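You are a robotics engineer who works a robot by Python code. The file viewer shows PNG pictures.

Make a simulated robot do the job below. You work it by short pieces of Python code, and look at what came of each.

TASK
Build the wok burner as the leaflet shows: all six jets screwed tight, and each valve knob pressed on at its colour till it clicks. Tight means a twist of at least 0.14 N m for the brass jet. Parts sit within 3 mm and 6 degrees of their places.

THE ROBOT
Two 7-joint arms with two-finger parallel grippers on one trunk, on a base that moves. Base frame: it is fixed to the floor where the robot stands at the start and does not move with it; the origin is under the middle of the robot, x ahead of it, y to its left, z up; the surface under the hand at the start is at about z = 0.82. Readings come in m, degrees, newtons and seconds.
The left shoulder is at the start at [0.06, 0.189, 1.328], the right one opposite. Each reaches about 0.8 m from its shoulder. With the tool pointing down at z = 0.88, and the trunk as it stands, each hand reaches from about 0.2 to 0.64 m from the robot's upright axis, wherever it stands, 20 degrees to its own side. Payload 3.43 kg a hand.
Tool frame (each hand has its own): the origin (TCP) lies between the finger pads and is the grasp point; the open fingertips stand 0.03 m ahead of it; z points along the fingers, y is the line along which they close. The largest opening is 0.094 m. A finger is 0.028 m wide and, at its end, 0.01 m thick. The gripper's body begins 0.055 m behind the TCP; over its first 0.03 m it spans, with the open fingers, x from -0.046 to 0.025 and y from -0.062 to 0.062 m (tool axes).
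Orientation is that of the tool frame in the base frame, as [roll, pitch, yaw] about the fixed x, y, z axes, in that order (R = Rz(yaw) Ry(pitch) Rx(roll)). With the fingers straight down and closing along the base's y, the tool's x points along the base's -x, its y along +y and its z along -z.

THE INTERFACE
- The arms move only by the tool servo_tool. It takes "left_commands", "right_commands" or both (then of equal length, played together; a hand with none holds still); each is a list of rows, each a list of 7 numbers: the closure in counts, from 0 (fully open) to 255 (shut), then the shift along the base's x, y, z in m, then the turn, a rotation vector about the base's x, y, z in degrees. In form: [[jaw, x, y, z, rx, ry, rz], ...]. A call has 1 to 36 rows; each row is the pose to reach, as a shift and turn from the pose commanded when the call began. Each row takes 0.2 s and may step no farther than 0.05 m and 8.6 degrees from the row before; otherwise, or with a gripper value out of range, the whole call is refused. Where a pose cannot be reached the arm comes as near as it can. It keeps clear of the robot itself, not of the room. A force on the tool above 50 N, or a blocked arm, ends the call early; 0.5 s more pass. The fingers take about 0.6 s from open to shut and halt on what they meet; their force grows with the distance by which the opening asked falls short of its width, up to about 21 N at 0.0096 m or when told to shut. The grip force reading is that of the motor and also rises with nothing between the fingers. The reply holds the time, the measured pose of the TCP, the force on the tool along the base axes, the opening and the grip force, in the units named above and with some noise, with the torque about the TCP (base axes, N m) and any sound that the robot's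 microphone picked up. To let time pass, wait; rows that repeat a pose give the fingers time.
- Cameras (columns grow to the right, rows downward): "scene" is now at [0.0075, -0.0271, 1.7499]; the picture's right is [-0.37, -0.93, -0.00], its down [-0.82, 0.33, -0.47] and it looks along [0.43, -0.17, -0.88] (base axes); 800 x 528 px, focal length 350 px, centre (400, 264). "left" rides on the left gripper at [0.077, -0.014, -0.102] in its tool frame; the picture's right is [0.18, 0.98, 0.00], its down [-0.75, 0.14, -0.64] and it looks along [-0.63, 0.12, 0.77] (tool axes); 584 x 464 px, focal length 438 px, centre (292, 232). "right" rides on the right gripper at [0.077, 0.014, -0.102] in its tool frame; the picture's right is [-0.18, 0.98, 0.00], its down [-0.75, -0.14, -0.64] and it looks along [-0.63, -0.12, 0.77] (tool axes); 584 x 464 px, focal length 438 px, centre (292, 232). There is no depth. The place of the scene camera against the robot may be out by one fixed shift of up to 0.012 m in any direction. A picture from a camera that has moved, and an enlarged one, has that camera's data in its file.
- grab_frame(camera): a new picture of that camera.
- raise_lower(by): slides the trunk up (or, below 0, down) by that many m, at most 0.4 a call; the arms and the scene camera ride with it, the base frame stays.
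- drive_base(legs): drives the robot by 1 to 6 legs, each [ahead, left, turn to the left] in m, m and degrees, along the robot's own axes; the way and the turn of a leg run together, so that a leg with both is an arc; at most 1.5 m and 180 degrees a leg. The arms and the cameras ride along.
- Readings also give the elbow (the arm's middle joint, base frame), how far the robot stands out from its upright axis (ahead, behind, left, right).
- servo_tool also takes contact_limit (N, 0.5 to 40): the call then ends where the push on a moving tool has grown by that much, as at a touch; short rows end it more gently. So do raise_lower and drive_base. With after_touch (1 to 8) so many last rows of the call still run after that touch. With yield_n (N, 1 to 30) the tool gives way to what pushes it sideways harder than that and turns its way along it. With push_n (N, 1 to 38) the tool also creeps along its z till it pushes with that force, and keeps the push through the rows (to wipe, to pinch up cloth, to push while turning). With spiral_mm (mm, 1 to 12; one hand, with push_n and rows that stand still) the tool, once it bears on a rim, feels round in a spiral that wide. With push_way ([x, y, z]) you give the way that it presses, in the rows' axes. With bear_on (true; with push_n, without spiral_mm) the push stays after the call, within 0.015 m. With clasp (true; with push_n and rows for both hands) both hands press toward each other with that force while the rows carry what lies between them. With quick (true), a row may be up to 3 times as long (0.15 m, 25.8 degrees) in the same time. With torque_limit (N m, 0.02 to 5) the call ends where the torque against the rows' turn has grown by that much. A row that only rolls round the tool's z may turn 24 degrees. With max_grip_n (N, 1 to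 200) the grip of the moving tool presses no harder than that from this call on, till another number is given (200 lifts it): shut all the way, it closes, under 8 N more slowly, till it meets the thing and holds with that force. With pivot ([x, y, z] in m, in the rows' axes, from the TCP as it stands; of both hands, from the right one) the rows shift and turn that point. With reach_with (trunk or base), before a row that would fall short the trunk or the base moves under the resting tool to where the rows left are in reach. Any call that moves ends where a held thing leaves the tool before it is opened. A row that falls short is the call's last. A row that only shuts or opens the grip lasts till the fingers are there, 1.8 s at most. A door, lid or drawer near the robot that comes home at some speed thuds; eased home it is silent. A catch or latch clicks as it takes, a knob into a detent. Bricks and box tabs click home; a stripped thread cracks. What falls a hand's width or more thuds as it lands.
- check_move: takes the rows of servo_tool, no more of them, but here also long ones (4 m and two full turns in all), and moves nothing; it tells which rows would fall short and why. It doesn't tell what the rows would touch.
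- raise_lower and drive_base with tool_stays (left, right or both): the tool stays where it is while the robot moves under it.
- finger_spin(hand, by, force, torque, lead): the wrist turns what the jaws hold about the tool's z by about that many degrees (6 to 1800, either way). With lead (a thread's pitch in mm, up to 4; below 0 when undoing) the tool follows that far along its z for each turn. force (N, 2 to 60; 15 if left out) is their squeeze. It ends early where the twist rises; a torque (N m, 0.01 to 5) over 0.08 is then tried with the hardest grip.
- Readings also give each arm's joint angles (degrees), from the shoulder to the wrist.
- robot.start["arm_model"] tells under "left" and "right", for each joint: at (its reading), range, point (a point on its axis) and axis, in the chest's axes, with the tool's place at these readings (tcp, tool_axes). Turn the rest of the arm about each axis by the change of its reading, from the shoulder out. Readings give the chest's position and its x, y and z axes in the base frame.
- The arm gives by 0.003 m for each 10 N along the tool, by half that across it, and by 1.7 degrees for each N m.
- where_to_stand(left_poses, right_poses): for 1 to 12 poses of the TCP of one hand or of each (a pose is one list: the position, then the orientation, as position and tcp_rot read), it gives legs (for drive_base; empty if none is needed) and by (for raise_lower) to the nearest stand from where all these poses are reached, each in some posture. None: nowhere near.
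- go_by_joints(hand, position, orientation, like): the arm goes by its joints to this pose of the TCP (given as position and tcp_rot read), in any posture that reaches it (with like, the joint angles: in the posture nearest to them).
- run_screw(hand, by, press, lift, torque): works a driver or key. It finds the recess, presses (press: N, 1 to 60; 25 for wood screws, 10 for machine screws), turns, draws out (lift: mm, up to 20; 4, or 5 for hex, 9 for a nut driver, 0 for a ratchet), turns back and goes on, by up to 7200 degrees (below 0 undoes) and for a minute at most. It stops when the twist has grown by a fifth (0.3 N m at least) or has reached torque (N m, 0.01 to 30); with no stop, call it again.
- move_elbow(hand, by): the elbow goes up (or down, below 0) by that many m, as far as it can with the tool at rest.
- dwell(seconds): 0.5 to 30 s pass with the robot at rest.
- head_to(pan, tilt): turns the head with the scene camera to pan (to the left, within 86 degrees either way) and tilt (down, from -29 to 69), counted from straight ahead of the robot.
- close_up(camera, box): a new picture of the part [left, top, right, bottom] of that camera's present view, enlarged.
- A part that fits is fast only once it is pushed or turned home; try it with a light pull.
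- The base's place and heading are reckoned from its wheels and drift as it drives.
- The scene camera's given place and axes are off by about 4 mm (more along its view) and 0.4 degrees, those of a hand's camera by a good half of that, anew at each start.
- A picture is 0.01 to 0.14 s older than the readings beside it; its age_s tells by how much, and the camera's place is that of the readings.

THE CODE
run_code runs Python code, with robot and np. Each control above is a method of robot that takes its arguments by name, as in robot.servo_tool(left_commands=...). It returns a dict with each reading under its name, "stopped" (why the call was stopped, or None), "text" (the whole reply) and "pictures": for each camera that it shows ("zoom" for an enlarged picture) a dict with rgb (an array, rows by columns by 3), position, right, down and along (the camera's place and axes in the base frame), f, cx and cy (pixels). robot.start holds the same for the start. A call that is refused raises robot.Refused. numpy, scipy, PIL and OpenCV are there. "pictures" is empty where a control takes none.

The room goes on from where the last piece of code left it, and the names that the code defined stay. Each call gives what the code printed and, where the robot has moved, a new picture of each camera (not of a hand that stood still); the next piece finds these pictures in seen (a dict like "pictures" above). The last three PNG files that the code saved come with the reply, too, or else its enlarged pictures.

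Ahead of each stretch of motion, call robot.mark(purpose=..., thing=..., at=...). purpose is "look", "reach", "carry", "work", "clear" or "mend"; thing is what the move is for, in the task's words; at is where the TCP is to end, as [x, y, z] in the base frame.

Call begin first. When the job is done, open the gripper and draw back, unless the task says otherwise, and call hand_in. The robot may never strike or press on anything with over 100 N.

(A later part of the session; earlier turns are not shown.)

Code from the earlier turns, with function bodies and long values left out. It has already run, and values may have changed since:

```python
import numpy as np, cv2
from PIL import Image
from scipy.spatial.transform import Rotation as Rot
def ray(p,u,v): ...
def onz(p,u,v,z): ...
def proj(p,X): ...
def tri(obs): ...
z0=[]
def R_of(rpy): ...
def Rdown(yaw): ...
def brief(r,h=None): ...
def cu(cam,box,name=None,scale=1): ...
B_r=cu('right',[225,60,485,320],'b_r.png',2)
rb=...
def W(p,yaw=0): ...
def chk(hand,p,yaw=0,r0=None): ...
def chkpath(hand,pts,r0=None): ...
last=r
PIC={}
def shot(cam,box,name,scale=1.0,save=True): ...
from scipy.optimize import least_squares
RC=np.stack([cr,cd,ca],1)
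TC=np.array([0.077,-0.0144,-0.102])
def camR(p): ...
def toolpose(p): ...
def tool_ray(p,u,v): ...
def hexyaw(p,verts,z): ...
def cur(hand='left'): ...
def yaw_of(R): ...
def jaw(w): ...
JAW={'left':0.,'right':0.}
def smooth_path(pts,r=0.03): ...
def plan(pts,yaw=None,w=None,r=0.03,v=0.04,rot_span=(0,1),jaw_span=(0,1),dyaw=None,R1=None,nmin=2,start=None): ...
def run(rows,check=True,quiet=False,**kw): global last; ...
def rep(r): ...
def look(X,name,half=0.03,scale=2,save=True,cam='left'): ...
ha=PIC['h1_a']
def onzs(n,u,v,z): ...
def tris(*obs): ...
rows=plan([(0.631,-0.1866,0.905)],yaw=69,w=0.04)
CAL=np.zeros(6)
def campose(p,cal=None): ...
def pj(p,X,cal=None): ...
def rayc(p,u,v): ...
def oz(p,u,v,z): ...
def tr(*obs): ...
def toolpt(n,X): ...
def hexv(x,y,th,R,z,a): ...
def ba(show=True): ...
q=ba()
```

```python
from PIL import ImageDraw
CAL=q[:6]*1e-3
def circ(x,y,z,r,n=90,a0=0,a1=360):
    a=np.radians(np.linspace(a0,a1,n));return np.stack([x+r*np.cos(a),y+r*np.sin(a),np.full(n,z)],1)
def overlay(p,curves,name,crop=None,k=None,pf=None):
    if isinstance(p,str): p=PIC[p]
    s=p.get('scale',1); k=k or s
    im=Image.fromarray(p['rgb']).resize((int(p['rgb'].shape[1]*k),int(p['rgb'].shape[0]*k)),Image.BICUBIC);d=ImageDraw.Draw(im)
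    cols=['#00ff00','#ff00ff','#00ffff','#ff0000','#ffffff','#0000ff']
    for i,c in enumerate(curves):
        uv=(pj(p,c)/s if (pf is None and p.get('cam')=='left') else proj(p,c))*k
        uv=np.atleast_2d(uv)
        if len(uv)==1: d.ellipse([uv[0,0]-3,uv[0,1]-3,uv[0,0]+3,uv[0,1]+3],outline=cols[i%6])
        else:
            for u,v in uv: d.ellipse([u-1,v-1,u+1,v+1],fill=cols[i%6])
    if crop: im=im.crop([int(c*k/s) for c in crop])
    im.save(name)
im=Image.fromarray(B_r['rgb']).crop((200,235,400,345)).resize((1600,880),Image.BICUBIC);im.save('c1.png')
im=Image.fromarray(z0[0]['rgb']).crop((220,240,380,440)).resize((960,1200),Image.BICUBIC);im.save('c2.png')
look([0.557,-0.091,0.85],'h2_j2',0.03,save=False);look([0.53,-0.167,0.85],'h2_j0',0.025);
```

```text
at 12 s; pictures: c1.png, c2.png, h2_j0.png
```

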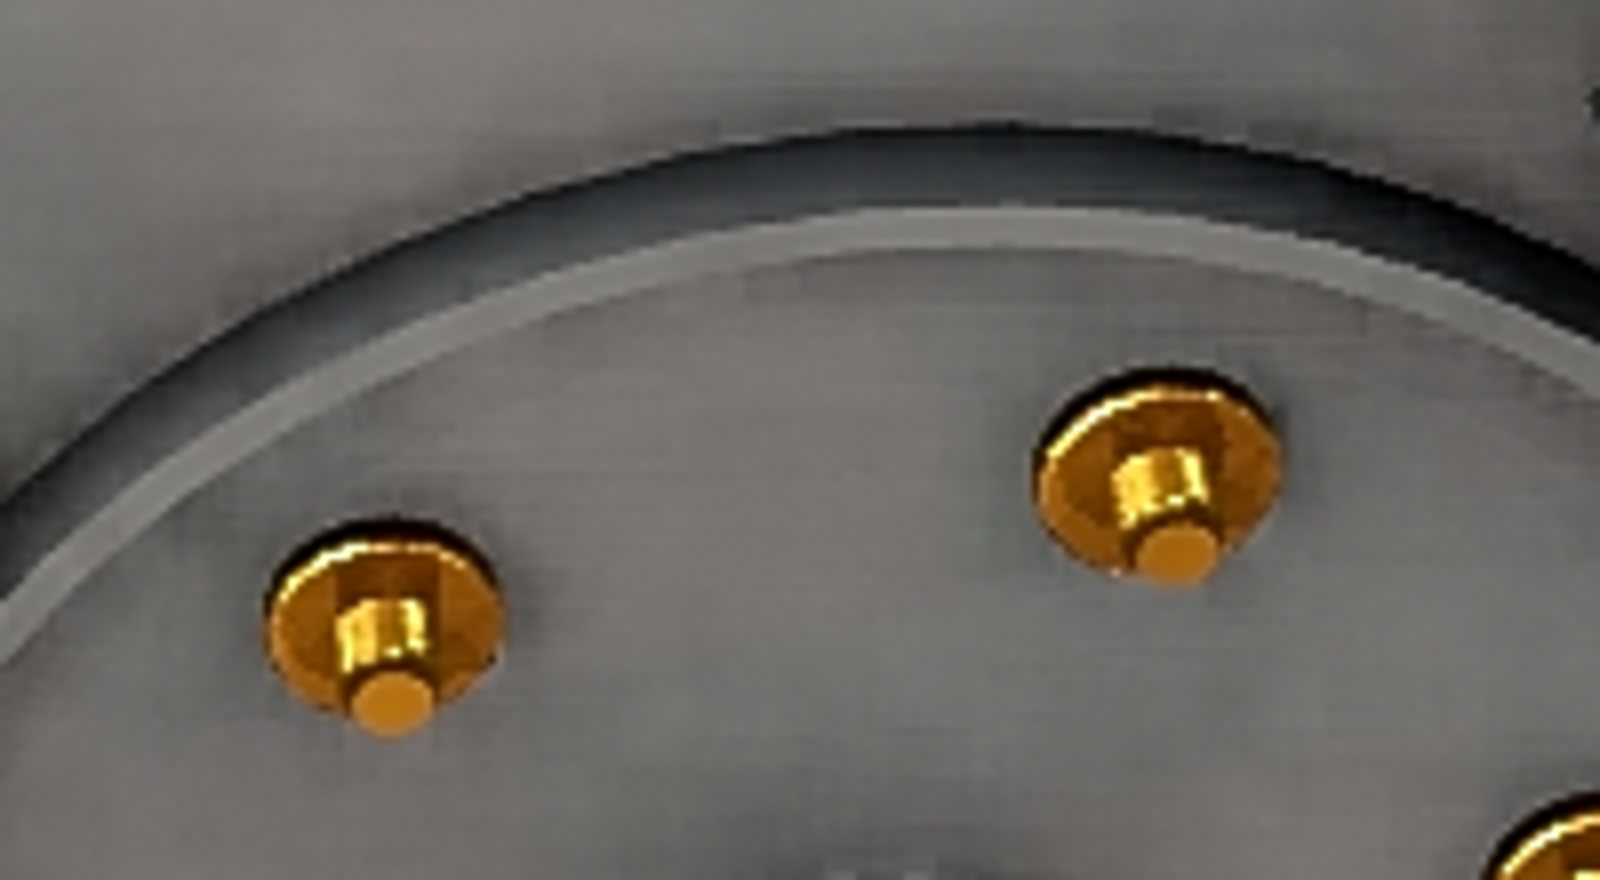

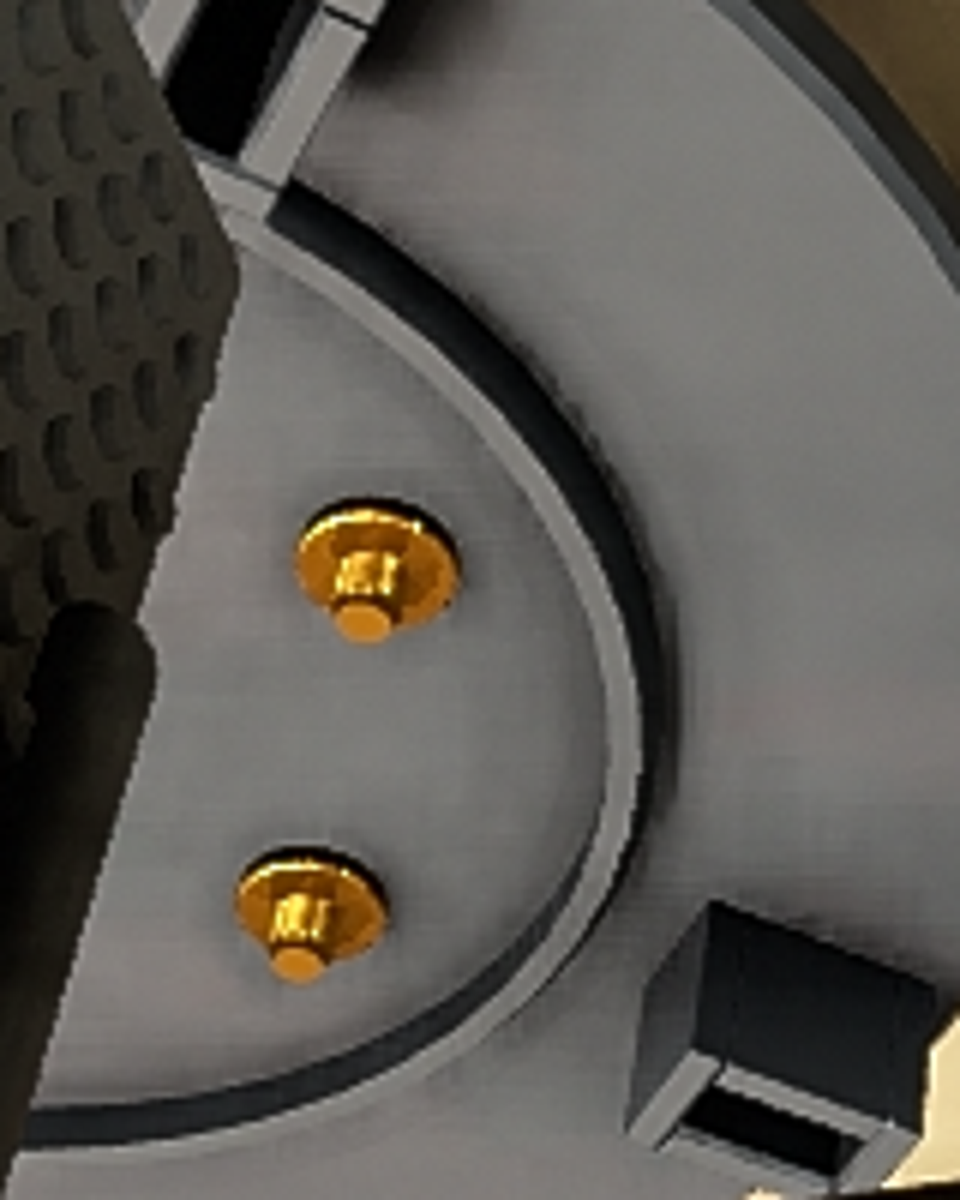

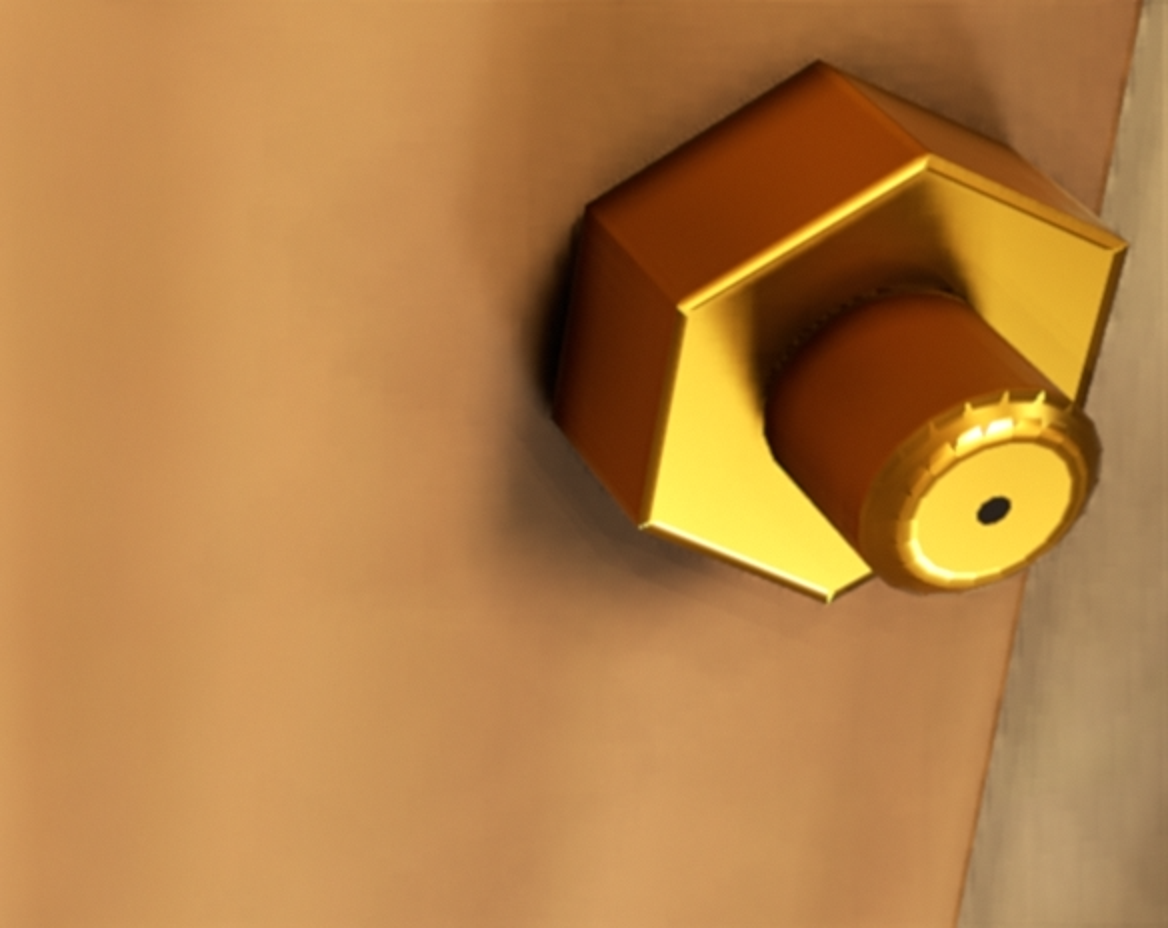

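```python
def fitc(P):
    P=np.array(P)[:,:2];A=np.c_[2*P,np.ones(len(P))];s=np.linalg.lstsq(A,(P**2).sum(1),rcond=None)[0];return s[:2],np.sqrt(s[2]+s[:2]@s[:2])
zt=0.890
st=[onz(B_r,rb[k][0]/2,rb[k][1]/2,zt) for k in ('s0','s1','s2','s3','s4','s5')];c,rs=fitc(st);print(c,rs)
for nm,z,pts in (('top in',zt-0.002,[(1000,247),(500,310),(10,660),(1590,400)]),('top out',zt-0.002,[(1000,204),(500,262),(10,590),(1590,345)]),('bot out',zt-0.0115,[(1000,124),(500,200),(10,500),(1590,275)])):
    print(nm,[round(np.linalg.norm(onz(B_r,200+u/8,235+v/8,z)[:2]-c),4) for u,v in pts])
# left view from this stand
for z in (0.886,0.89,0.894):
    S=[oz('lA_b',u,v,z) for u,v in [(173,120),(428,385),(733,347),(836,24)]];c2,r2=fitc(S);print(z,c2,r2,np.array(S))
    print([round(np.linalg.norm(oz('lA_b',u,v,z-0.002)[:2]-c2),4) for u,v in [(580,519),(975,150),(22,100),(580,540),(997,150)]])
overlay(B_r,[circ(*c,zt-0.002,0.083),circ(*c,zt-0.002,0.087),circ(*c,zt-0.0115,0.087),circ(*c,zt-0.0115,0.083)],'o1.png',crop=(160,230,470,464),k=4,pf=1)
```

```text
[ 0.5296 -0.4278] 0.05848995833060427
top in [np.float64(0.0825), np.float64(0.0844), np.float64(0.082), np.float64(0.0818)]
top out [np.float64(0.0863), np.float64(0.0885), np.float64(0.086), np.float64(0.0856)]
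bot out [np.float64(0.0864), np.float64(0.0867), np.float64(0.0863), np.float64(0.0859)]
0.886 [ 0.5245 -0.4332] 0.05843585117716793 [[ 0.5278 -0.4916  0.886 ]
 [ 0.5765 -0.4596  0.886 ]
 [ 0.5738 -0.4017  0.886 ]
 [ 0.5214 -0.3749  0.886 ]]
[np.float64(0.0809), np.float64(0.0818), np.float64(0.0842), np.float64(0.0852), np.float64(0.0856)]
0.89 [ 0.5236 -0.4322] 0.05787032570100918 [[ 0.5269 -0.49    0.89  ]
 [ 0.5751 -0.4583  0.89  ]
 [ 0.5724 -0.401   0.89  ]
 [ 0.5206 -0.3744  0.89  ]]
[np.float64(0.0801), np.float64(0.081), np.float64(0.0834), np.float64(0.0843), np.float64(0.0848)]
0.894 [ 0.5227 -0.4312] 0.05730480022485851 [[ 0.526  -0.4884  0.894 ]
 [ 0.5737 -0.4571  0.894 ]
 [ 0.5711 -0.4002  0.894 ]
 [ 0.5197 -0.374   0.894 ]]
[np.float64(0.0793), np.float64(0.0802), np.float64(0.0826), np.float64(0.0835), np.float64(0.0839)]
at 12 s; pictures: o1.png
```

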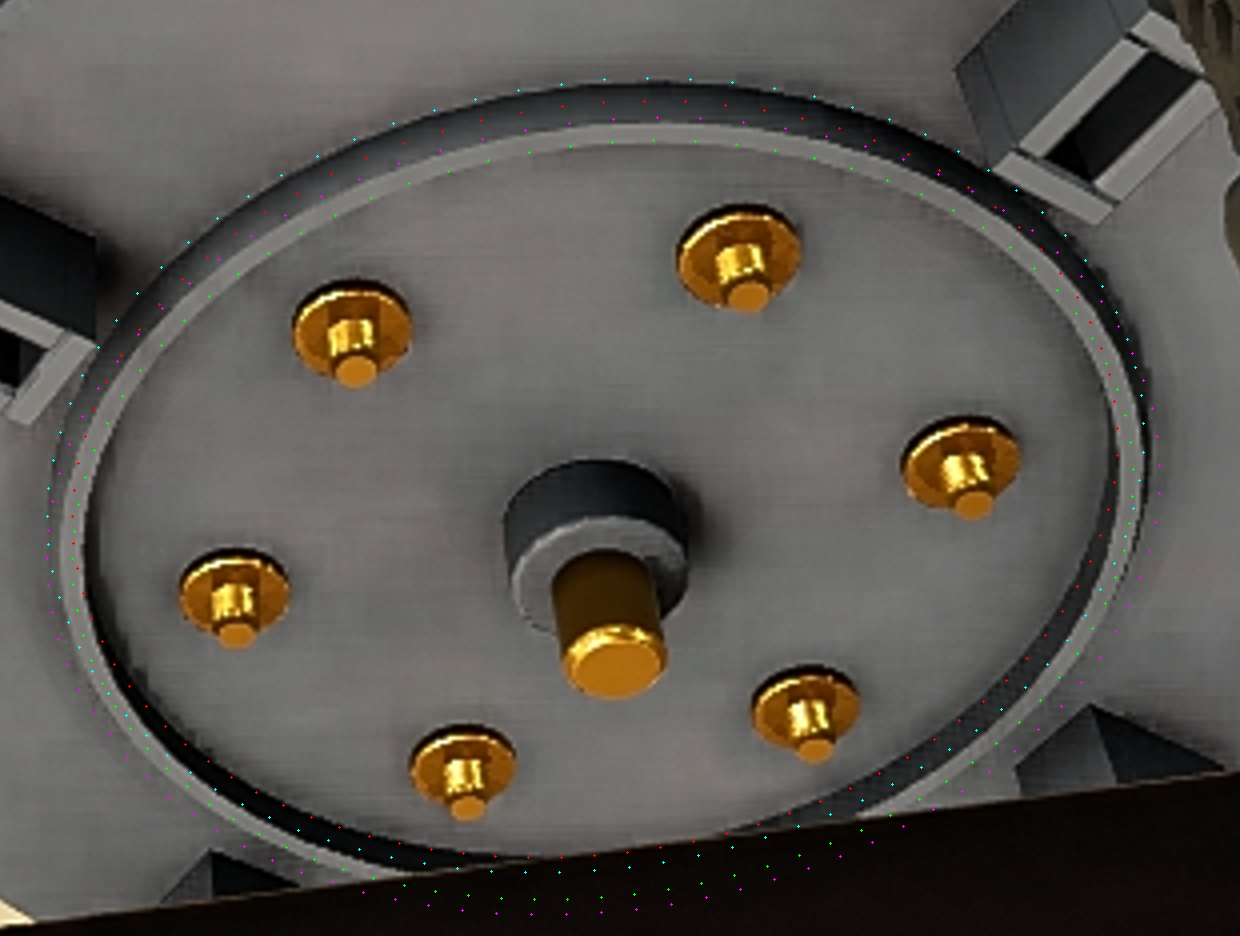

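```python
JZ0,JZ1,JZ2,JR=0.8315,0.8452,0.8591,0.01335
rows=plan([(0.6291,-0.1855,0.868)],yaw=68.3,v=0.015)
r=run(rows)
look([0.6291,-0.1855,0.85],'g1',0.028);
print(cur()[0], pj('g1',[0.6291,-0.1855,JZ2]))
```

```text
t 13.5 tcp [ 0.6283 -0.1867  0.869 ] yaw 68.2 tilt(0.12,0.10) F [-0.3, 0.1, -0.4] T [0.0, 0.01, 0.04] w 0.0406 g 0.0 J7 80.9 stopped: None {}
[ 0.6283 -0.1867  0.869 ] [576.2657 557.7426]
at 13 s; pictures: scene, left, g1.png
```

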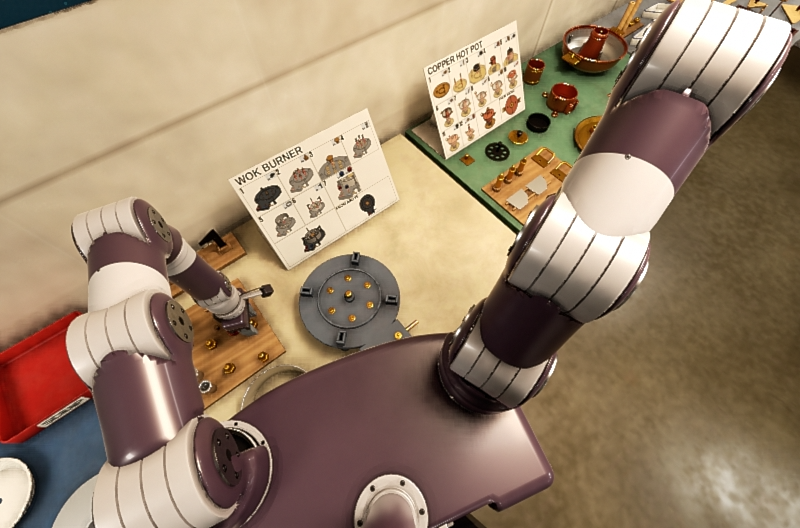

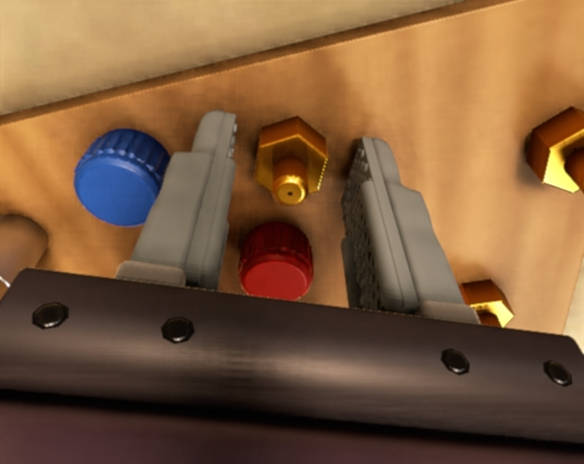

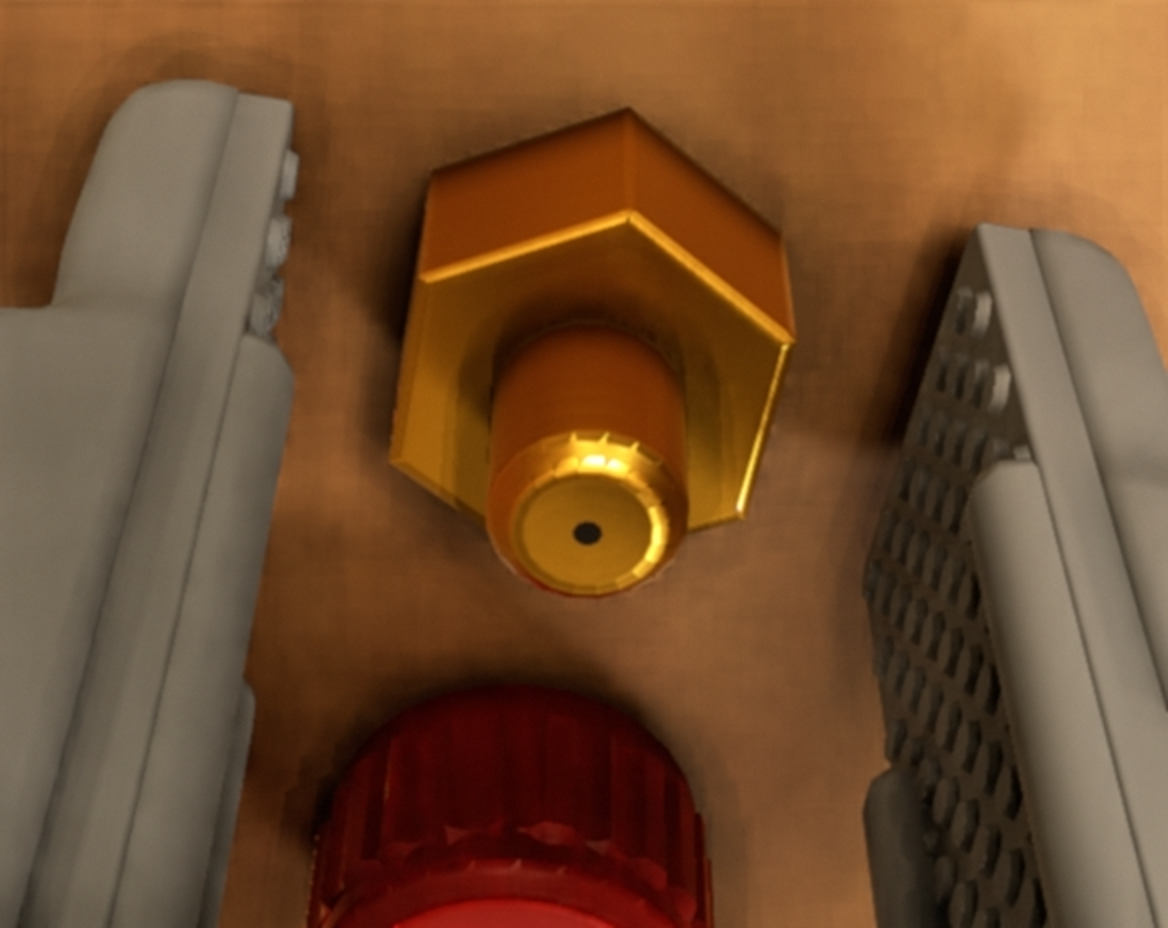

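```python
from scipy import ndimage as ndi
def dot(p,u,v,rad=30):
    if isinstance(p,str): p=PIC[p]
    s=p['scale'];g=p['rgb'].astype(float).mean(2);u/=s;v/=s;rad=int(rad/s)
    x0,y0=max(0,int(u)-rad),max(0,int(v)-rad);w=g[y0:int(v)+rad,x0:int(u)+rad]
    w=ndi.gaussian_filter(w,0.7);th=(w.min()+np.median(w))/2
    lab,n=ndi.label(w<th);i=lab[np.unravel_index(w.argmin(),w.shape)]
    cy,cx=ndi.center_of_mass(lab==i);return (x0+cx+.5)*s,(y0+cy+.5)*s
print(last['left_position'],last['left_tcp_rot'],last['left_joint angles'],last['chest position'])
for i in range(5):
    r=robot.dwell(seconds=0.5);last=r
    p=shot('left',[230,120,356,220],'tmp',2,save=False)
    t,R=toolpose(p);uv=pj(p,[0.6291,-0.1855,JZ2])
    print(r['time_s'],r['left_position'],t,Rot.from_matrix(R).as_euler('xyz',degrees=True),uv,np.round(dot(p,*uv,50),1),r['left_joint angles'],r['chest position'])
```

```text
[0.6281, -0.1852, 0.8697] [-179.9, 0.1, -111.6] [5.2, 79.7, 2.4, 95.7, -2.6, 2.1, 80.9] [0.1644, -0.2904, 1.3278]
14.0 [0.629, -0.1869, 0.8688] [ 0.6293 -0.1868  0.8687] [-179.9254    0.2225 -111.7741] [567.7525 730.5533] [555.6 707.1] [5.2, 79.8, 2.4, 95.6, -2.8, 2.0, 81.2] [0.1644, -0.2904, 1.3278]
14.5 [0.629, -0.1869, 0.8689] [ 0.6293 -0.1868  0.8687] [-179.9326    0.2222 -111.7749] [570.2884 730.034 ] [555.5 706.2] [5.2, 79.8, 2.4, 95.6, -2.8, 2.1, 81.2] [0.1644, -0.2904, 1.3278]
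15.0 [0.629, -0.1869, 0.8689] [ 0.6292 -0.1868  0.8687] [-179.9326    0.2222 -111.7749] [567.3702 730.4763] [555.1 705.9] [5.2, 79.8, 2.4, 95.6, -2.8, 2.1, 81.2] [0.1644, -0.2904, 1.3278]
15.5 [0.6291, -0.1869, 0.8689] [ 0.6294 -0.1868  0.8687] [-179.9299    0.2213 -111.7763] [570.4899 730.1345] [555.8 705.7] [5.2, 79.8, 2.4, 95.6, -2.8, 2.1, 81.2] [0.1644, -0.2904, 1.3278]
16.0 [0.629, -0.1869, 0.8689] [ 0.6292 -0.1868  0.8687] [-179.9354    0.2216 -111.7749] [567.2049 730.4748] [554.9 705.9] [5.2, 79.8, 2.4, 95.6, -2.8, 2.1, 81.2] [0.1644, -0.2904, 1.3278]
at 16 s; pictures: scene, 123_zoom.png, 125_zoom.png, 127_zoom.png
```

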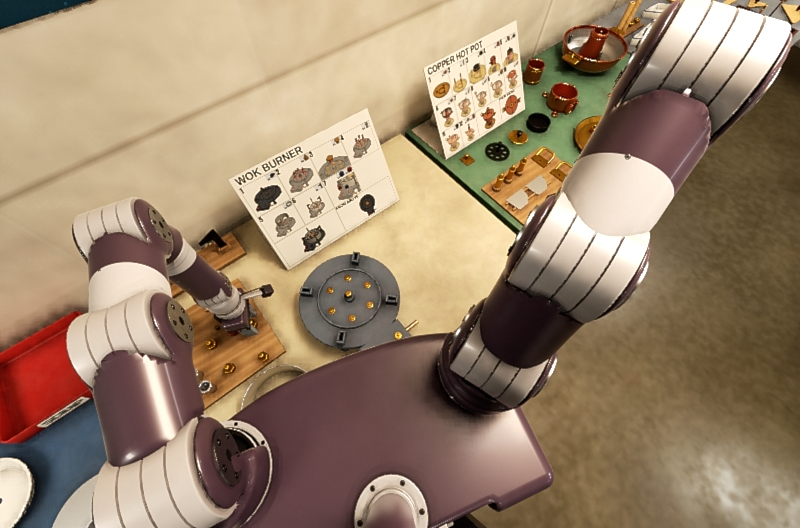

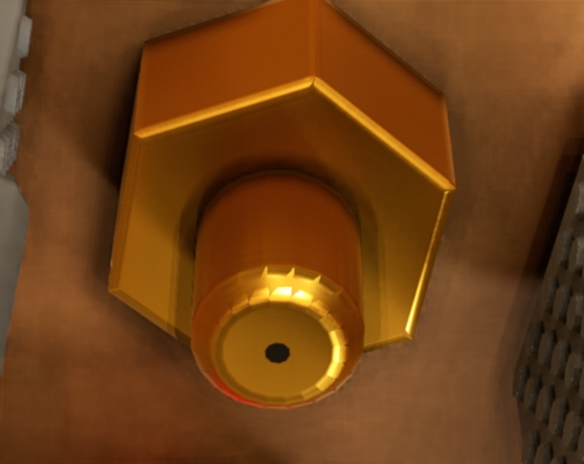

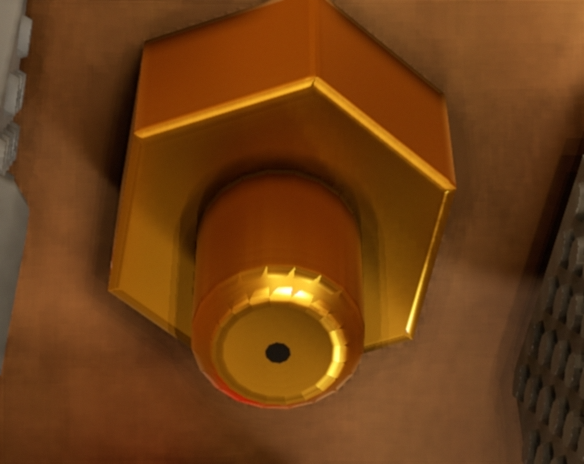

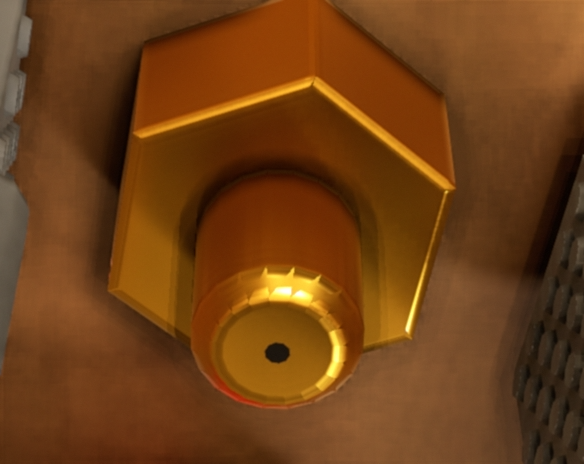

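```python
def tp(n,X,cal=None):  # project tool-frame points
    p=PIC[n];cal=CAL if cal is None else cal
    Y=(np.asarray(X,float)-(TC+cal[:3]))@(Rot.from_rotvec(cal[3:]).as_matrix()@RC)
    return np.stack([p['cx']+p['f']*Y[...,0]/Y[...,2],p['cy']+p['f']*Y[...,1]/Y[...,2]],-1)*p['scale']
def tz(n,u,v,z,cal=None):
    p=PIC[n];cal=CAL if cal is None else cal
    d=Rot.from_rotvec(cal[3:]).as_matrix()@RC@np.array([(u/p['scale']-p['cx'])/p['f'],(v/p['scale']-p['cy'])/p['f'],1]);o=TC+cal[:3]
    return o+d*(z-o[2])/d[2]
for cal in (np.zeros(6),CAL):
    print('fingers',tz('g1',292,102,.03,cal),tz('g1',978,224,.03,cal),tz('g1',863,575,.03,cal))
    def res(q):
        x,y,z,th=q[0]*1e-3,q[1]*1e-3,q[2]*1e-3,q[3];o=[]
        for dz,a,u,v in [(.0139,0,631,211),(.0139,60,795,342),(.0139,120,744,519),(.0139,240,389,463),(.0139,300,419,276),(.0276,0,629,106),(.0276,60,783,231),(.0276,300,431,171)]:
            o+=list(tp('g1',hexv(x,y,th,JR,z+dz,a),cal)-[u,v])
        o+=list(tp('g1',[x,y,z],cal)-[588,533]);return o
    s=least_squares(res,[0,0,10,0]);print(s.x,np.round(s.fun,1))
    print('now',tz('tmp',555,706,s.x[2]*1e-3,cal))
```

```text
fingers [ 0.0135 -0.0208  0.03  ] [0.0133 0.0212 0.03  ] [-0.0136  0.021   0.03  ]
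[-0.1707 -0.5041 10.5144  0.294 ] [ 0.1 -1.2  1.  -1.   1.7  0.6 -0.7 -0.9 -0.6  0.6 -0.3  1.2 -0.5  2.1 -0.2  0.2 -0.5 -1.3]
now [-0.0012 -0.0004  0.0105]
fingers [ 0.0136 -0.0204  0.03  ] [0.0138 0.0216 0.03  ] [-0.0132  0.0217  0.03  ]
[ 0.038   0.0455 10.5902 -0.1863] [-0.2 -0.9  0.8 -0.9  1.8  0.4 -0.5 -1.1 -0.7  0.7 -0.1  1.  -0.1  1.9  0.1 -0.  -1.  -1. ]
now [-0.0009  0.0002  0.0106]
at 16 s; pictures: none, as the robot has not moved
```

```python
def settle():
    global last
    last=robot.dwell(seconds=0.5);return last
def grip(shift,wopen=None,**kw):
    j=JAW['left']
    rows=([[j,*map(float,shift),0,0,0]] if np.linalg.norm(shift)>0.0004 else [])+[[255,*map(float,shift),0,0,0]]
    return run(rows,check=False,**kw)
r=grip([0.00037,0.00093,-0.0013])
p=shot('left',[200,90,390,240],'g1c',2)
```

```text
t 16.7 tcp [ 0.6287 -0.1843  0.8686] yaw 68.2 tilt(0.02,0.21) F [0.0, 0.4, -0.9] T [0.0, 0.02, 0.02] w 0.0258 g 20.7 J7 81.4 stopped: None {}
at 17 s; pictures: scene, left, g1c.png
```

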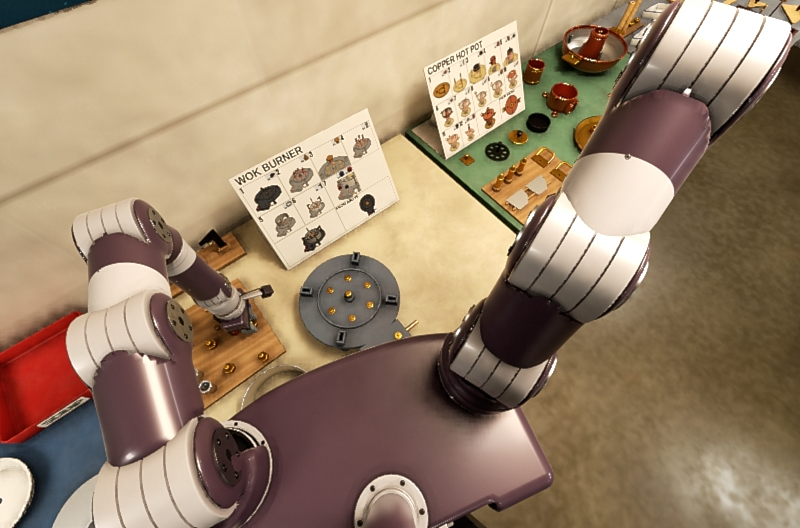

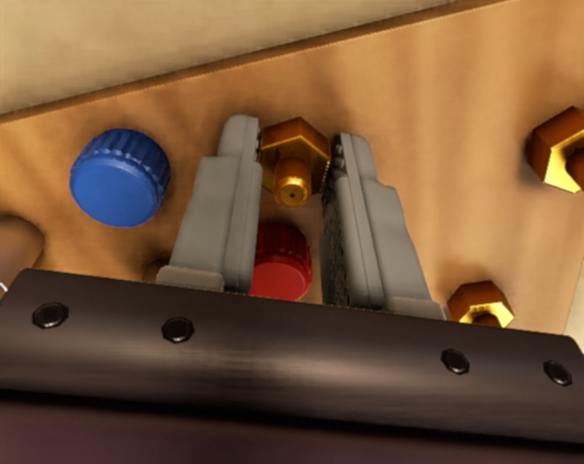

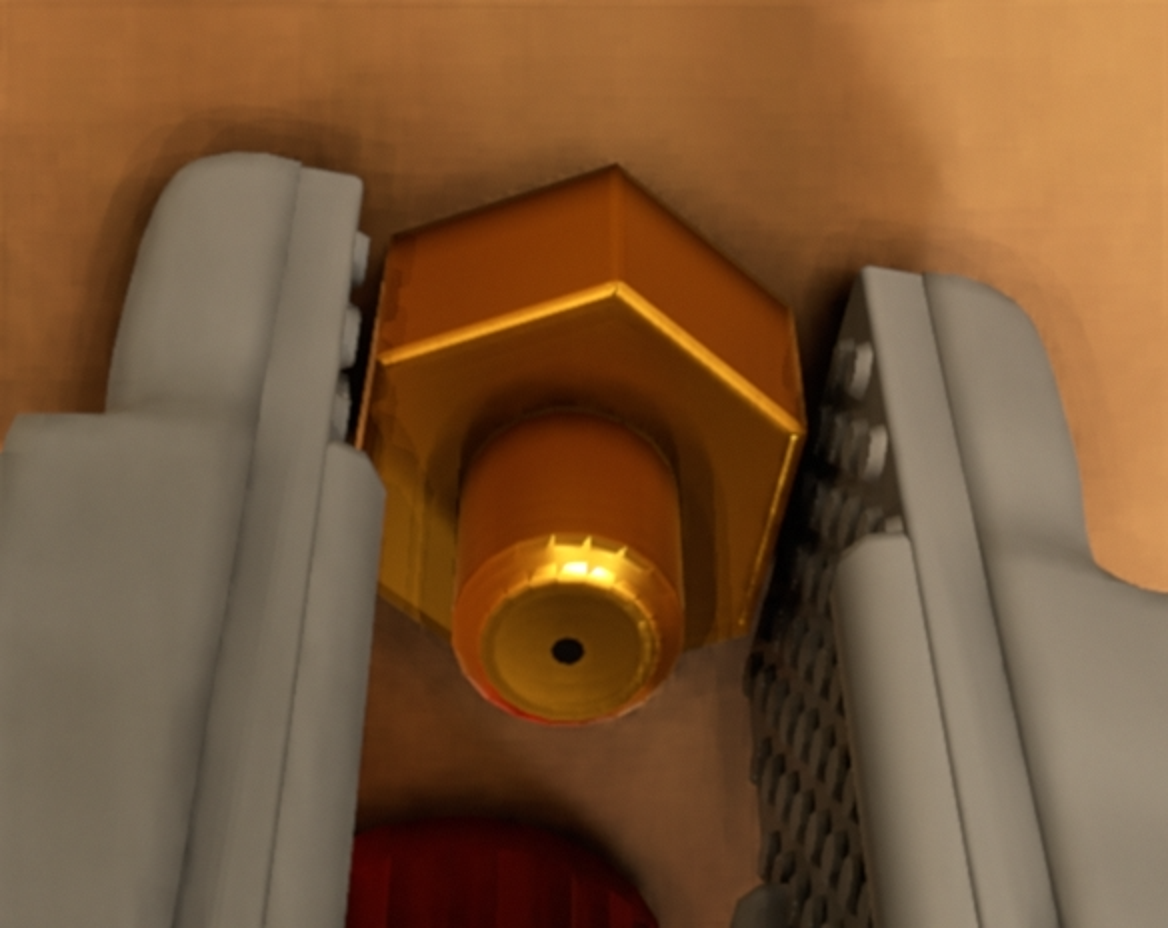

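```python
robot.mark(purpose='carry',thing='brass jet 1',at=[0.5724,-0.401,0.925])
t0,R0=cur()
rows=plan([(t0[0],t0[1],0.965),(0.5724,-0.401,0.961)],r=0.05)
r=run(rows);settle()
shot('left',[200,90,390,240],'c1_held',2,save=False)
shot('left',[150,0,440,230],'c1_z',2)
shot('left',[0,0,584,464],'c1_full',2);print(cur()[0])
```

```text
t 19.4 tcp [ 0.5728 -0.4023  0.9605] yaw 68.3 tilt(-0.09,-0.09) F [0.2, -0.4, -0.9] T [0.0, 0.0, 0.0] w 0.0258 g 20.8 J7 110.3 stopped: None {}
[ 0.5726 -0.4027  0.9606]
at 20 s; pictures: scene, left, c1_z.png, c1_full.png
```

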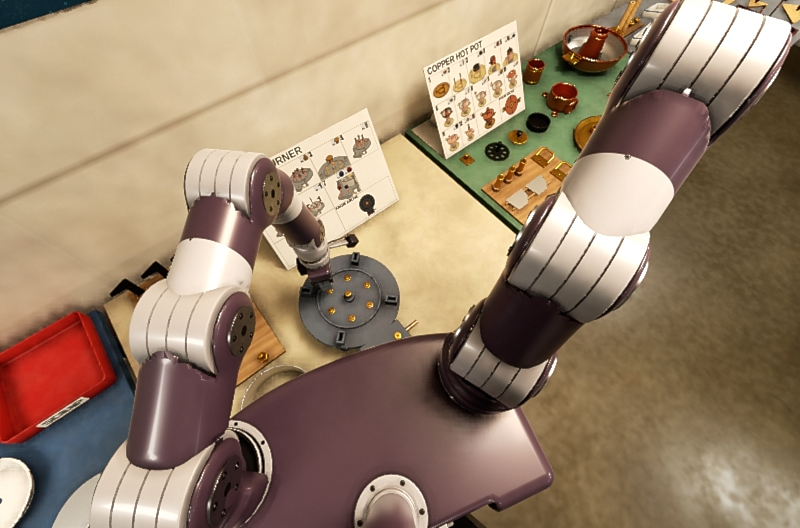

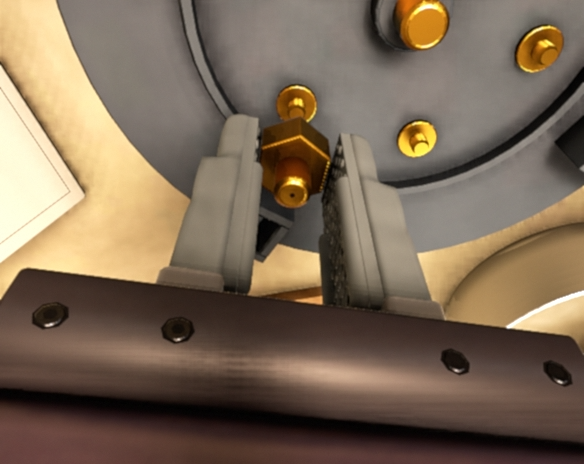

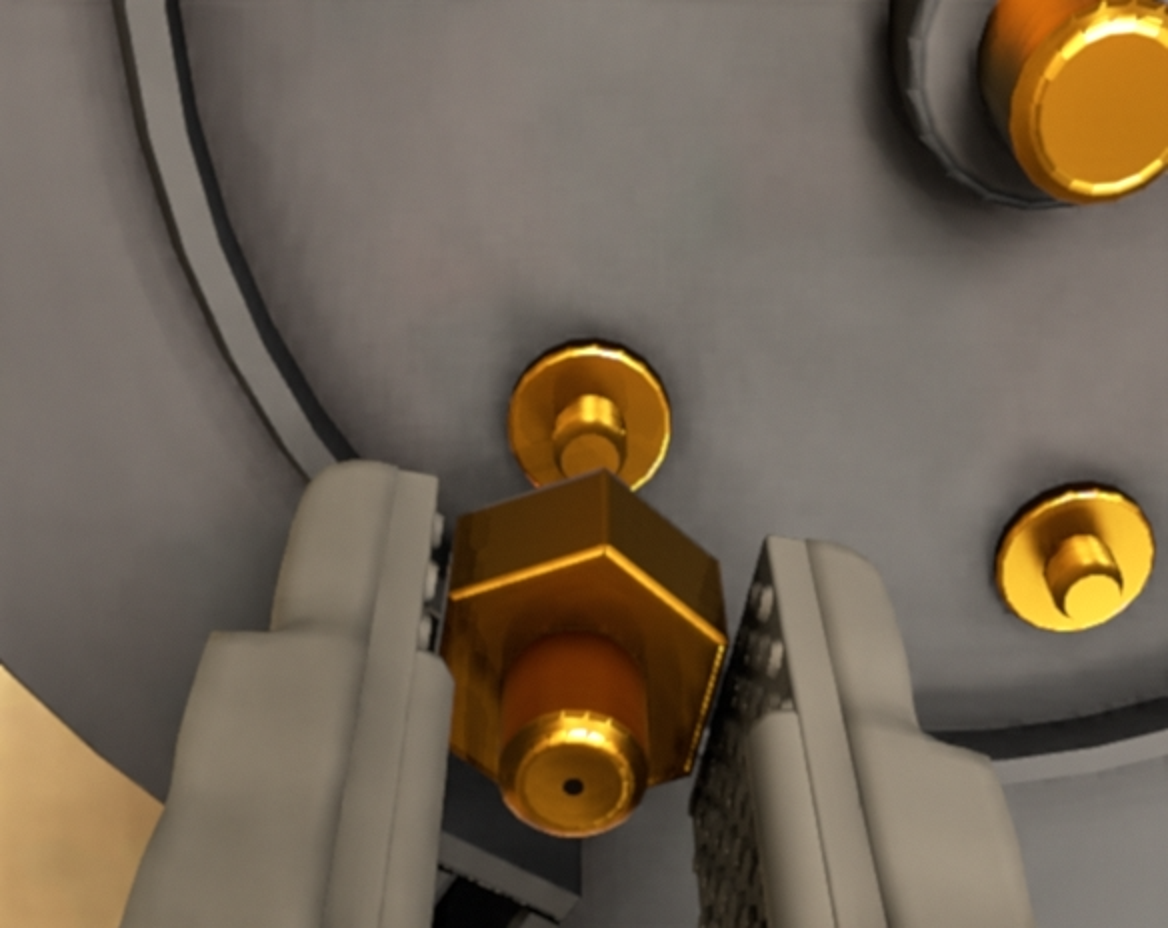

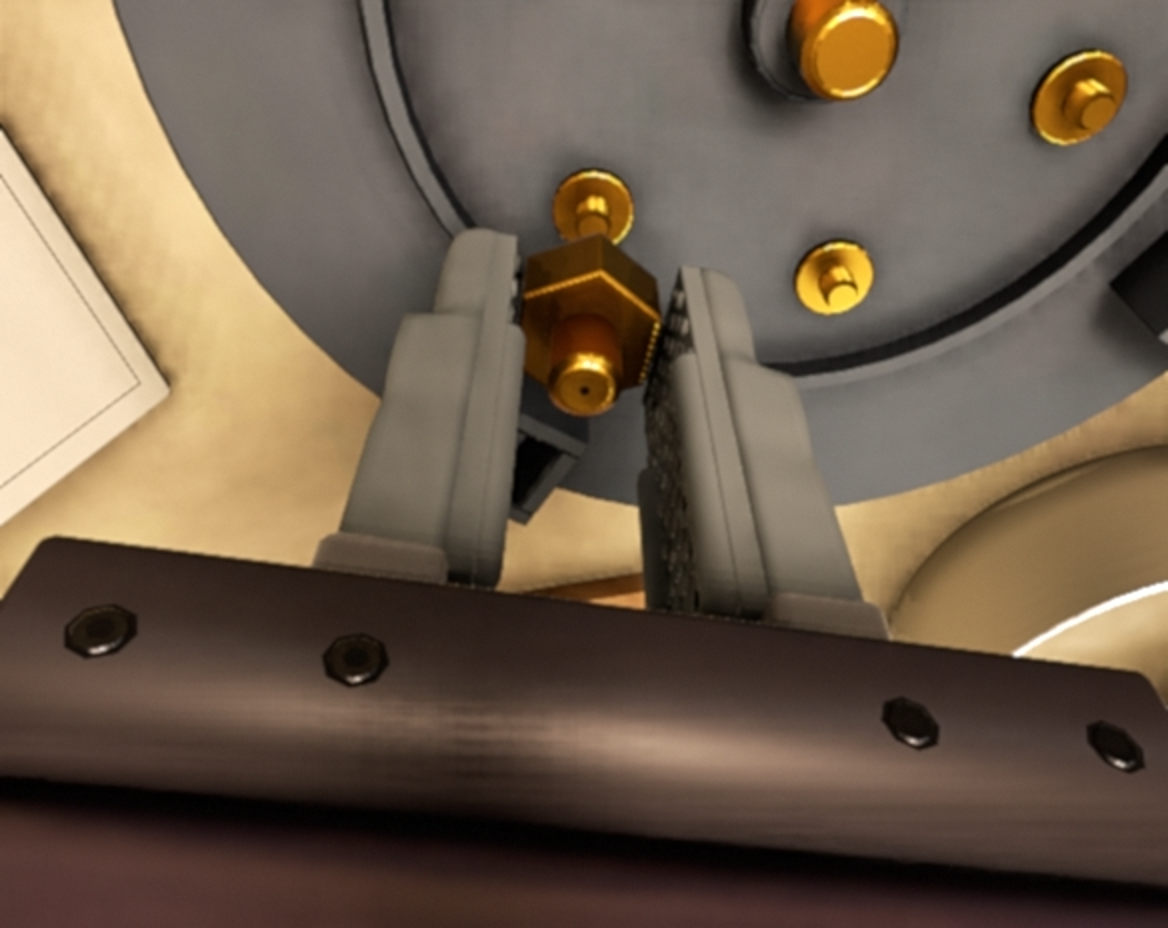

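```python
PAR=dict(JR=13.3,JZ0=831.5,JH1=13.7,JH2=27.6,j1x=629.1,j1y=-185.5,j1t=8.3,j2x=557.3,j2y=-90.8,j2t=2.3,j0x=530,j0y=-167,j0t=15,
 redx=643.6,redy=-140.8,redz=852,bluex=689,bluey=-190,pegx=675,pegy=-108,pegz=844,fw=13.5,fz=30,bx=523.6,by=-432.2,bt=32.6,br=58,bz=890,cz=910)
OBS=[];PRI={'fz':(30,0.7)}
def ob(n,fn,u,v,s): OBS.append((n,fn,u,v,s))
def jv(j,lev,a=None):
    def f(P):
        z=(P['JZ0']+(0,P['JH1'],P['JH2'])[lev])*1e-3
        return hexv(P[j+'x']*1e-3,P[j+'y']*1e-3,P[j+'t'],0 if a is None else P['JR']*1e-3,z,a or 0)
    return f
def pt(x,y,z): return lambda P:np.array([P[x],P[y],P[z]])*1e-3
SA=dict(s5=0,s4=60,s3=120,s2=180,s1=240,s0=300)
def stud(k): return lambda P:hexv(P['bx']*1e-3,P['by']*1e-3,P['bt'],P['br']*1e-3,P['bz']*1e-3,SA[k])
ob('h1_b',jv('j1',2),297,380,1.5);ob('h2_j',jv('j1',2),619,623,1.5);ob('tmp',jv('j1',2),555.4,706,1.5)
ob('lA_p',jv('j2',2),1037,73,1);ob('h1_a',jv('j2',2),569,594,1.5);ob('h2_full',jv('j2',2),943,573,1.5)
for n,l,a,u,v in [('h1_b',1,180,313,173),('h1_b',1,120,440,243),('h1_b',1,60,436,362),('h1_b',0,180,330,101),('h1_b',0,120,452,175),('h2_j',1,240,682,214),('h2_j',1,180,889,401),('h2_j',1,120,818,653),('h2_j',1,0,354,564),('h2_j',1,300,404,301),('h2_j',0,240,676,103),('h2_j',0,180,873,281),('h2_j',0,300,415,188),
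   ('g1',1,240,631,211),('g1',1,180,795,342),('g1',1,120,744,519),('g1',1,0,389,463),('g1',1,300,419,276),('g1',0,240,629,106),('g1',0,180,783,231),('g1',0,300,431,171)]: ob(n,jv('j1',l,a),u,v,3)
ob('g1',jv('j1',2),588,533,1.5)
for n,l,a,u,v in [('h1_a',1,180,600,214),('h1_a',1,240,320,303),('h1_a',1,300,203,565),('h1_a',1,120,753,398),('h1_a',1,0,358,726),('h1_a',0,180,510,126),('h1_a',0,240,241,212),('h1_a',0,300,137,462)]: ob(n,jv('j2',l,a),u,v,3)
for l,a,u,v in [(1,240,927,153),(1,180,1128,245),(1,300,678,309),(1,0,640,528),(1,60,830,603),(0,240,820,60),(0,300,587,205),(0,0,553,418)]: ob('h2_j0',jv('j0',l,a),u,v,3)
ob('h2_j0',jv('j0',2),993,511,1.5)
for n,u,v,s in [('lA_p',657,512,3),('h1_b',735,542,4),('h2_r',638,527,4)]: ob(n,pt('redx','redy','redz'),u,v,s)
for n,u,v,s in [('lA_p',402,692,3),('h2_full',297,268,3)]: ob(n,pt('bluex','bluey','redz'),u,v,s)
for n,u,v,s in [('lA_p',768,613,2),('h2_r',296,852,3)]: ob(n,pt('pegx','pegy','pegz'),u,v,s)
for n,k,u,v in [('lA_b','s1',173,120),('lA_b','s0',428,385),('lA_b','s5',733,347),('lA_b','s4',836,24),('c1_z','s5',590,459),('c1_z','s4',1093,597),('c1_full','s3',1098,111)]: ob(n,stud(k),u,v,1.5)
for n,u,v in [('lA_b',476,107),('c1_z',1113,113)]: ob(n,pt('bx','by','cz'),u,v,2.5)
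FING=[('fA_1',672,88,1,-1,.0941),('fA_1',680,408,-1,-1,.0941),('fA_2',474,72,1,1,.0941),('fA_2',339,362,-1,1,.0941),('g1',292,102,1,-1,.0406),('g1',978,224,1,1,.0406),('g1',863,575,-1,1,.0406)]
PAR['fy']=0.5
UNSET=set()
def vkey(n): return tuple(np.round(PIC[n]['position'],4))
for n in ('lA_p','h1_b','h2_j','g1'): UNSET.add(vkey(n))
def BA(show=True):
    global CAL
    keys=list(PAR);views=sorted({vkey(o[0]) for o in OBS});nv=len(views);vi=[views.index(vkey(o[0])) for o in OBS]
    def res(q):
        cal=q[:6]*1e-3;P=dict(zip(keys,q[6:6+len(keys)]));V=q[6+len(keys):].reshape(nv,3)*1e-3;out=[]
        for (n,fn,u,v,s),i in zip(OBS,vi): out.extend((pj(n,fn(P)-V[i],cal)-[u,v])/s)
        for n,u,v,x,y,w in FING: out.extend((tp(n,[x*P['fw']*1e-3,y*(w/2+P['fy']*1e-3),P['fz']*1e-3],cal)-[u,v])/4)
        out.extend(q[:3]/2.0);out.extend(q[3:6]/4.0)
        for k,(m,s) in PRI.items(): out.append((P[k]-m)/s)
        for i,k in enumerate(views): out.extend(V[i]/(0.0006 if k in UNSET else 0.00025))
        return np.array(out)
    s=least_squares(res,np.r_[CAL*1e3,[PAR[k] for k in keys],np.zeros(3*nv)],x_scale='jac');sd=np.sqrt(np.diag(np.linalg.pinv(s.jac.T@s.jac)))
    CAL=s.x[:6]*1e-3
    for i,k in enumerate(keys): PAR[k]=s.x[6+i]
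    if show:
        print('cal',s.x[:6],sd[:6]);print({k:(round(PAR[k],2),round(sd[6+i],2)) for i,k in enumerate(keys)}.__repr__().replace('np.float64',''))
        print('views',s.x[6+len(keys):].reshape(nv,3).round(2).tolist());print('rms',np.sqrt((s.fun**2).mean()),[(OBS[i//2][0],round(s.fun[i],1)) for i in range(2*len(OBS)) if abs(s.fun[i])>2])
BA()
print(stud('s5')(PAR),cur()[0])
def held_jet(n,pts,orif):
    def res(q):
        x,y,z,th=q[0]*1e-3,q[1]*1e-3,q[2]*1e-3,q[3];o=[]
        for l,a,u,v in pts: o+=list(tp(n,hexv(x,y,th,PAR['JR']*1e-3,z+(PAR['JH2']-(0,PAR['JH1'])[l])*1e-3,a))-[u,v])
        o+=list(tp(n,[x,y,z])-orif);return o
    s=least_squares(res,[0,0,10,0]);print('held',s.x,np.round(s.fun,1));return s.x
held_jet('c1_z',[(1,0,606,544),(1,60,728,641),(1,120,692,773),(1,300,449,594),(0,0,604,468),(0,60,719,560),(0,300,457,517)],dot('c1_z',573,786,16));
```

```text
cal [ 1.2138 -0.4637 -1.0131  0.1527 -3.1128 -1.9122] [0.515  0.2776 0.921  1.296  1.6108 1.7443]
{'JR': ((13.42), (0.06)), 'JZ0': ((831.37), (1.02)), 'JH1': ((13.78), (0.14)), 'JH2': ((27.82), (0.19)), 'j1x': ((629.88), (0.26)), 'j1y': ((-186.53), (0.43)), 'j1t': ((7.98), (0.21)), 'j2x': ((558.18), (0.41)), 'j2y': ((-90.66), (0.65)), 'j2t': ((2.01), (0.28)), 'j0x': ((533.58), (0.45)), 'j0y': ((-171.08), (0.48)), 'j0t': ((28.89), (0.3)), 'redx': ((644.8), (0.41)), 'redy': ((-141.37), (0.68)), 'redz': ((852.48), (1.16)), 'bluex': ((686.52), (0.68)), 'bluey': ((-193.91), (0.7)), 'pegx': ((676.69), (0.62)), 'pegy': ((-108.57), (1.21)), 'pegz': ((843.79), (1.54)), 'fw': ((13.6), (0.14)), 'fz': ((30.13), (0.67)), 'bx': ((522.4), (0.35)), 'by': ((-432.8), (0.42)), 'bt': ((32.76), (0.15)), 'br': ((57.78), (0.21)), 'bz': ((890.76), (1.01)), 'cz': ((912.52), (1.09)), 'fy': ((0.81), (0.21))}
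views [[-0.34, -0.17, -0.28], [0.66, 0.23, -0.18], [-0.03, -0.05, 0.02], [0.9, 0.46, 0.28], [-0.2, 0.09, 0.03], [0.11, -0.73, -0.12]]
rms 0.5800369092064002 [('lA_p', np.float64(2.3))]
[ 0.571  -0.4015  0.8908] [ 0.5726 -0.4027  0.9606]
held [ 0.3459  0.0383  9.2443 -0.2041] [-0.1  0.8  0.9  0.3  0.   0.8 -0.9  1.2 -0.3 -0.3 -0.6  0.4 -0.2 -1.   1.1 -2. ]
at 20 s; pictures: none, as the robot has not moved
```

```python
tgt=np.array([0.5711,-0.4012])
r=run(plan([(*tgt,0.9315)],v=0.012));settle()
t,R=cur();print(t)
d=tgt-t[:2]
rows=[[255,d[0],d[1],-0.001,0,0,0]]+[[255,d[0],d[1],-0.001-0.001*(i+1),0,0,0] for i in range(12)]
r=run(rows,check=False,contact_limit=3)
settle();rep(last)
shot('left',[200,90,390,240],'c1_t',2);
```

```text
t 21.1 tcp [ 0.5714 -0.4004  0.9312] yaw 68.3 tilt(-0.01,-0.10) F [-0.3, -0.3, -1.0] T [-0.03, -0.02, -0.01] w 0.0258 g 20.5 J7 110.2 stopped: None {}
[ 0.5711 -0.3987  0.9306]
t 23.5 tcp [ 0.573  -0.4032  0.9263] yaw 68.4 tilt(-0.00,-0.13) F [-0.2, 0.6, -0.1] T [0.03, -0.01, 0.0] w 0.0258 g 21.2 J7 110.3 stopped: stopped in row 7 (left hand): the force on the tool changed by as much as was asked; the commanded pose now lies on the row's line, as far along as the tool got {'stopped in row 7 (left hand)': "the force on the tool changed by as much as was asked; the commanded pose now lies on the row's line, as far along as the tool got"}
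t 24.1 tcp [ 0.5729 -0.4032  0.9263] yaw 68.4 tilt(-0.01,-0.13) F [-0.6, -0.1, 0.1] T [-0.03, 0.01, 0.01] w 0.0258 g 21.1 J7 110.3 stopped: None {'left_mean force': [-0.01, -0.02, -0.5], 'right_mean force': [0.16, 0.23, 0.06]}
at 24 s; pictures: scene, left, c1_t.png
```

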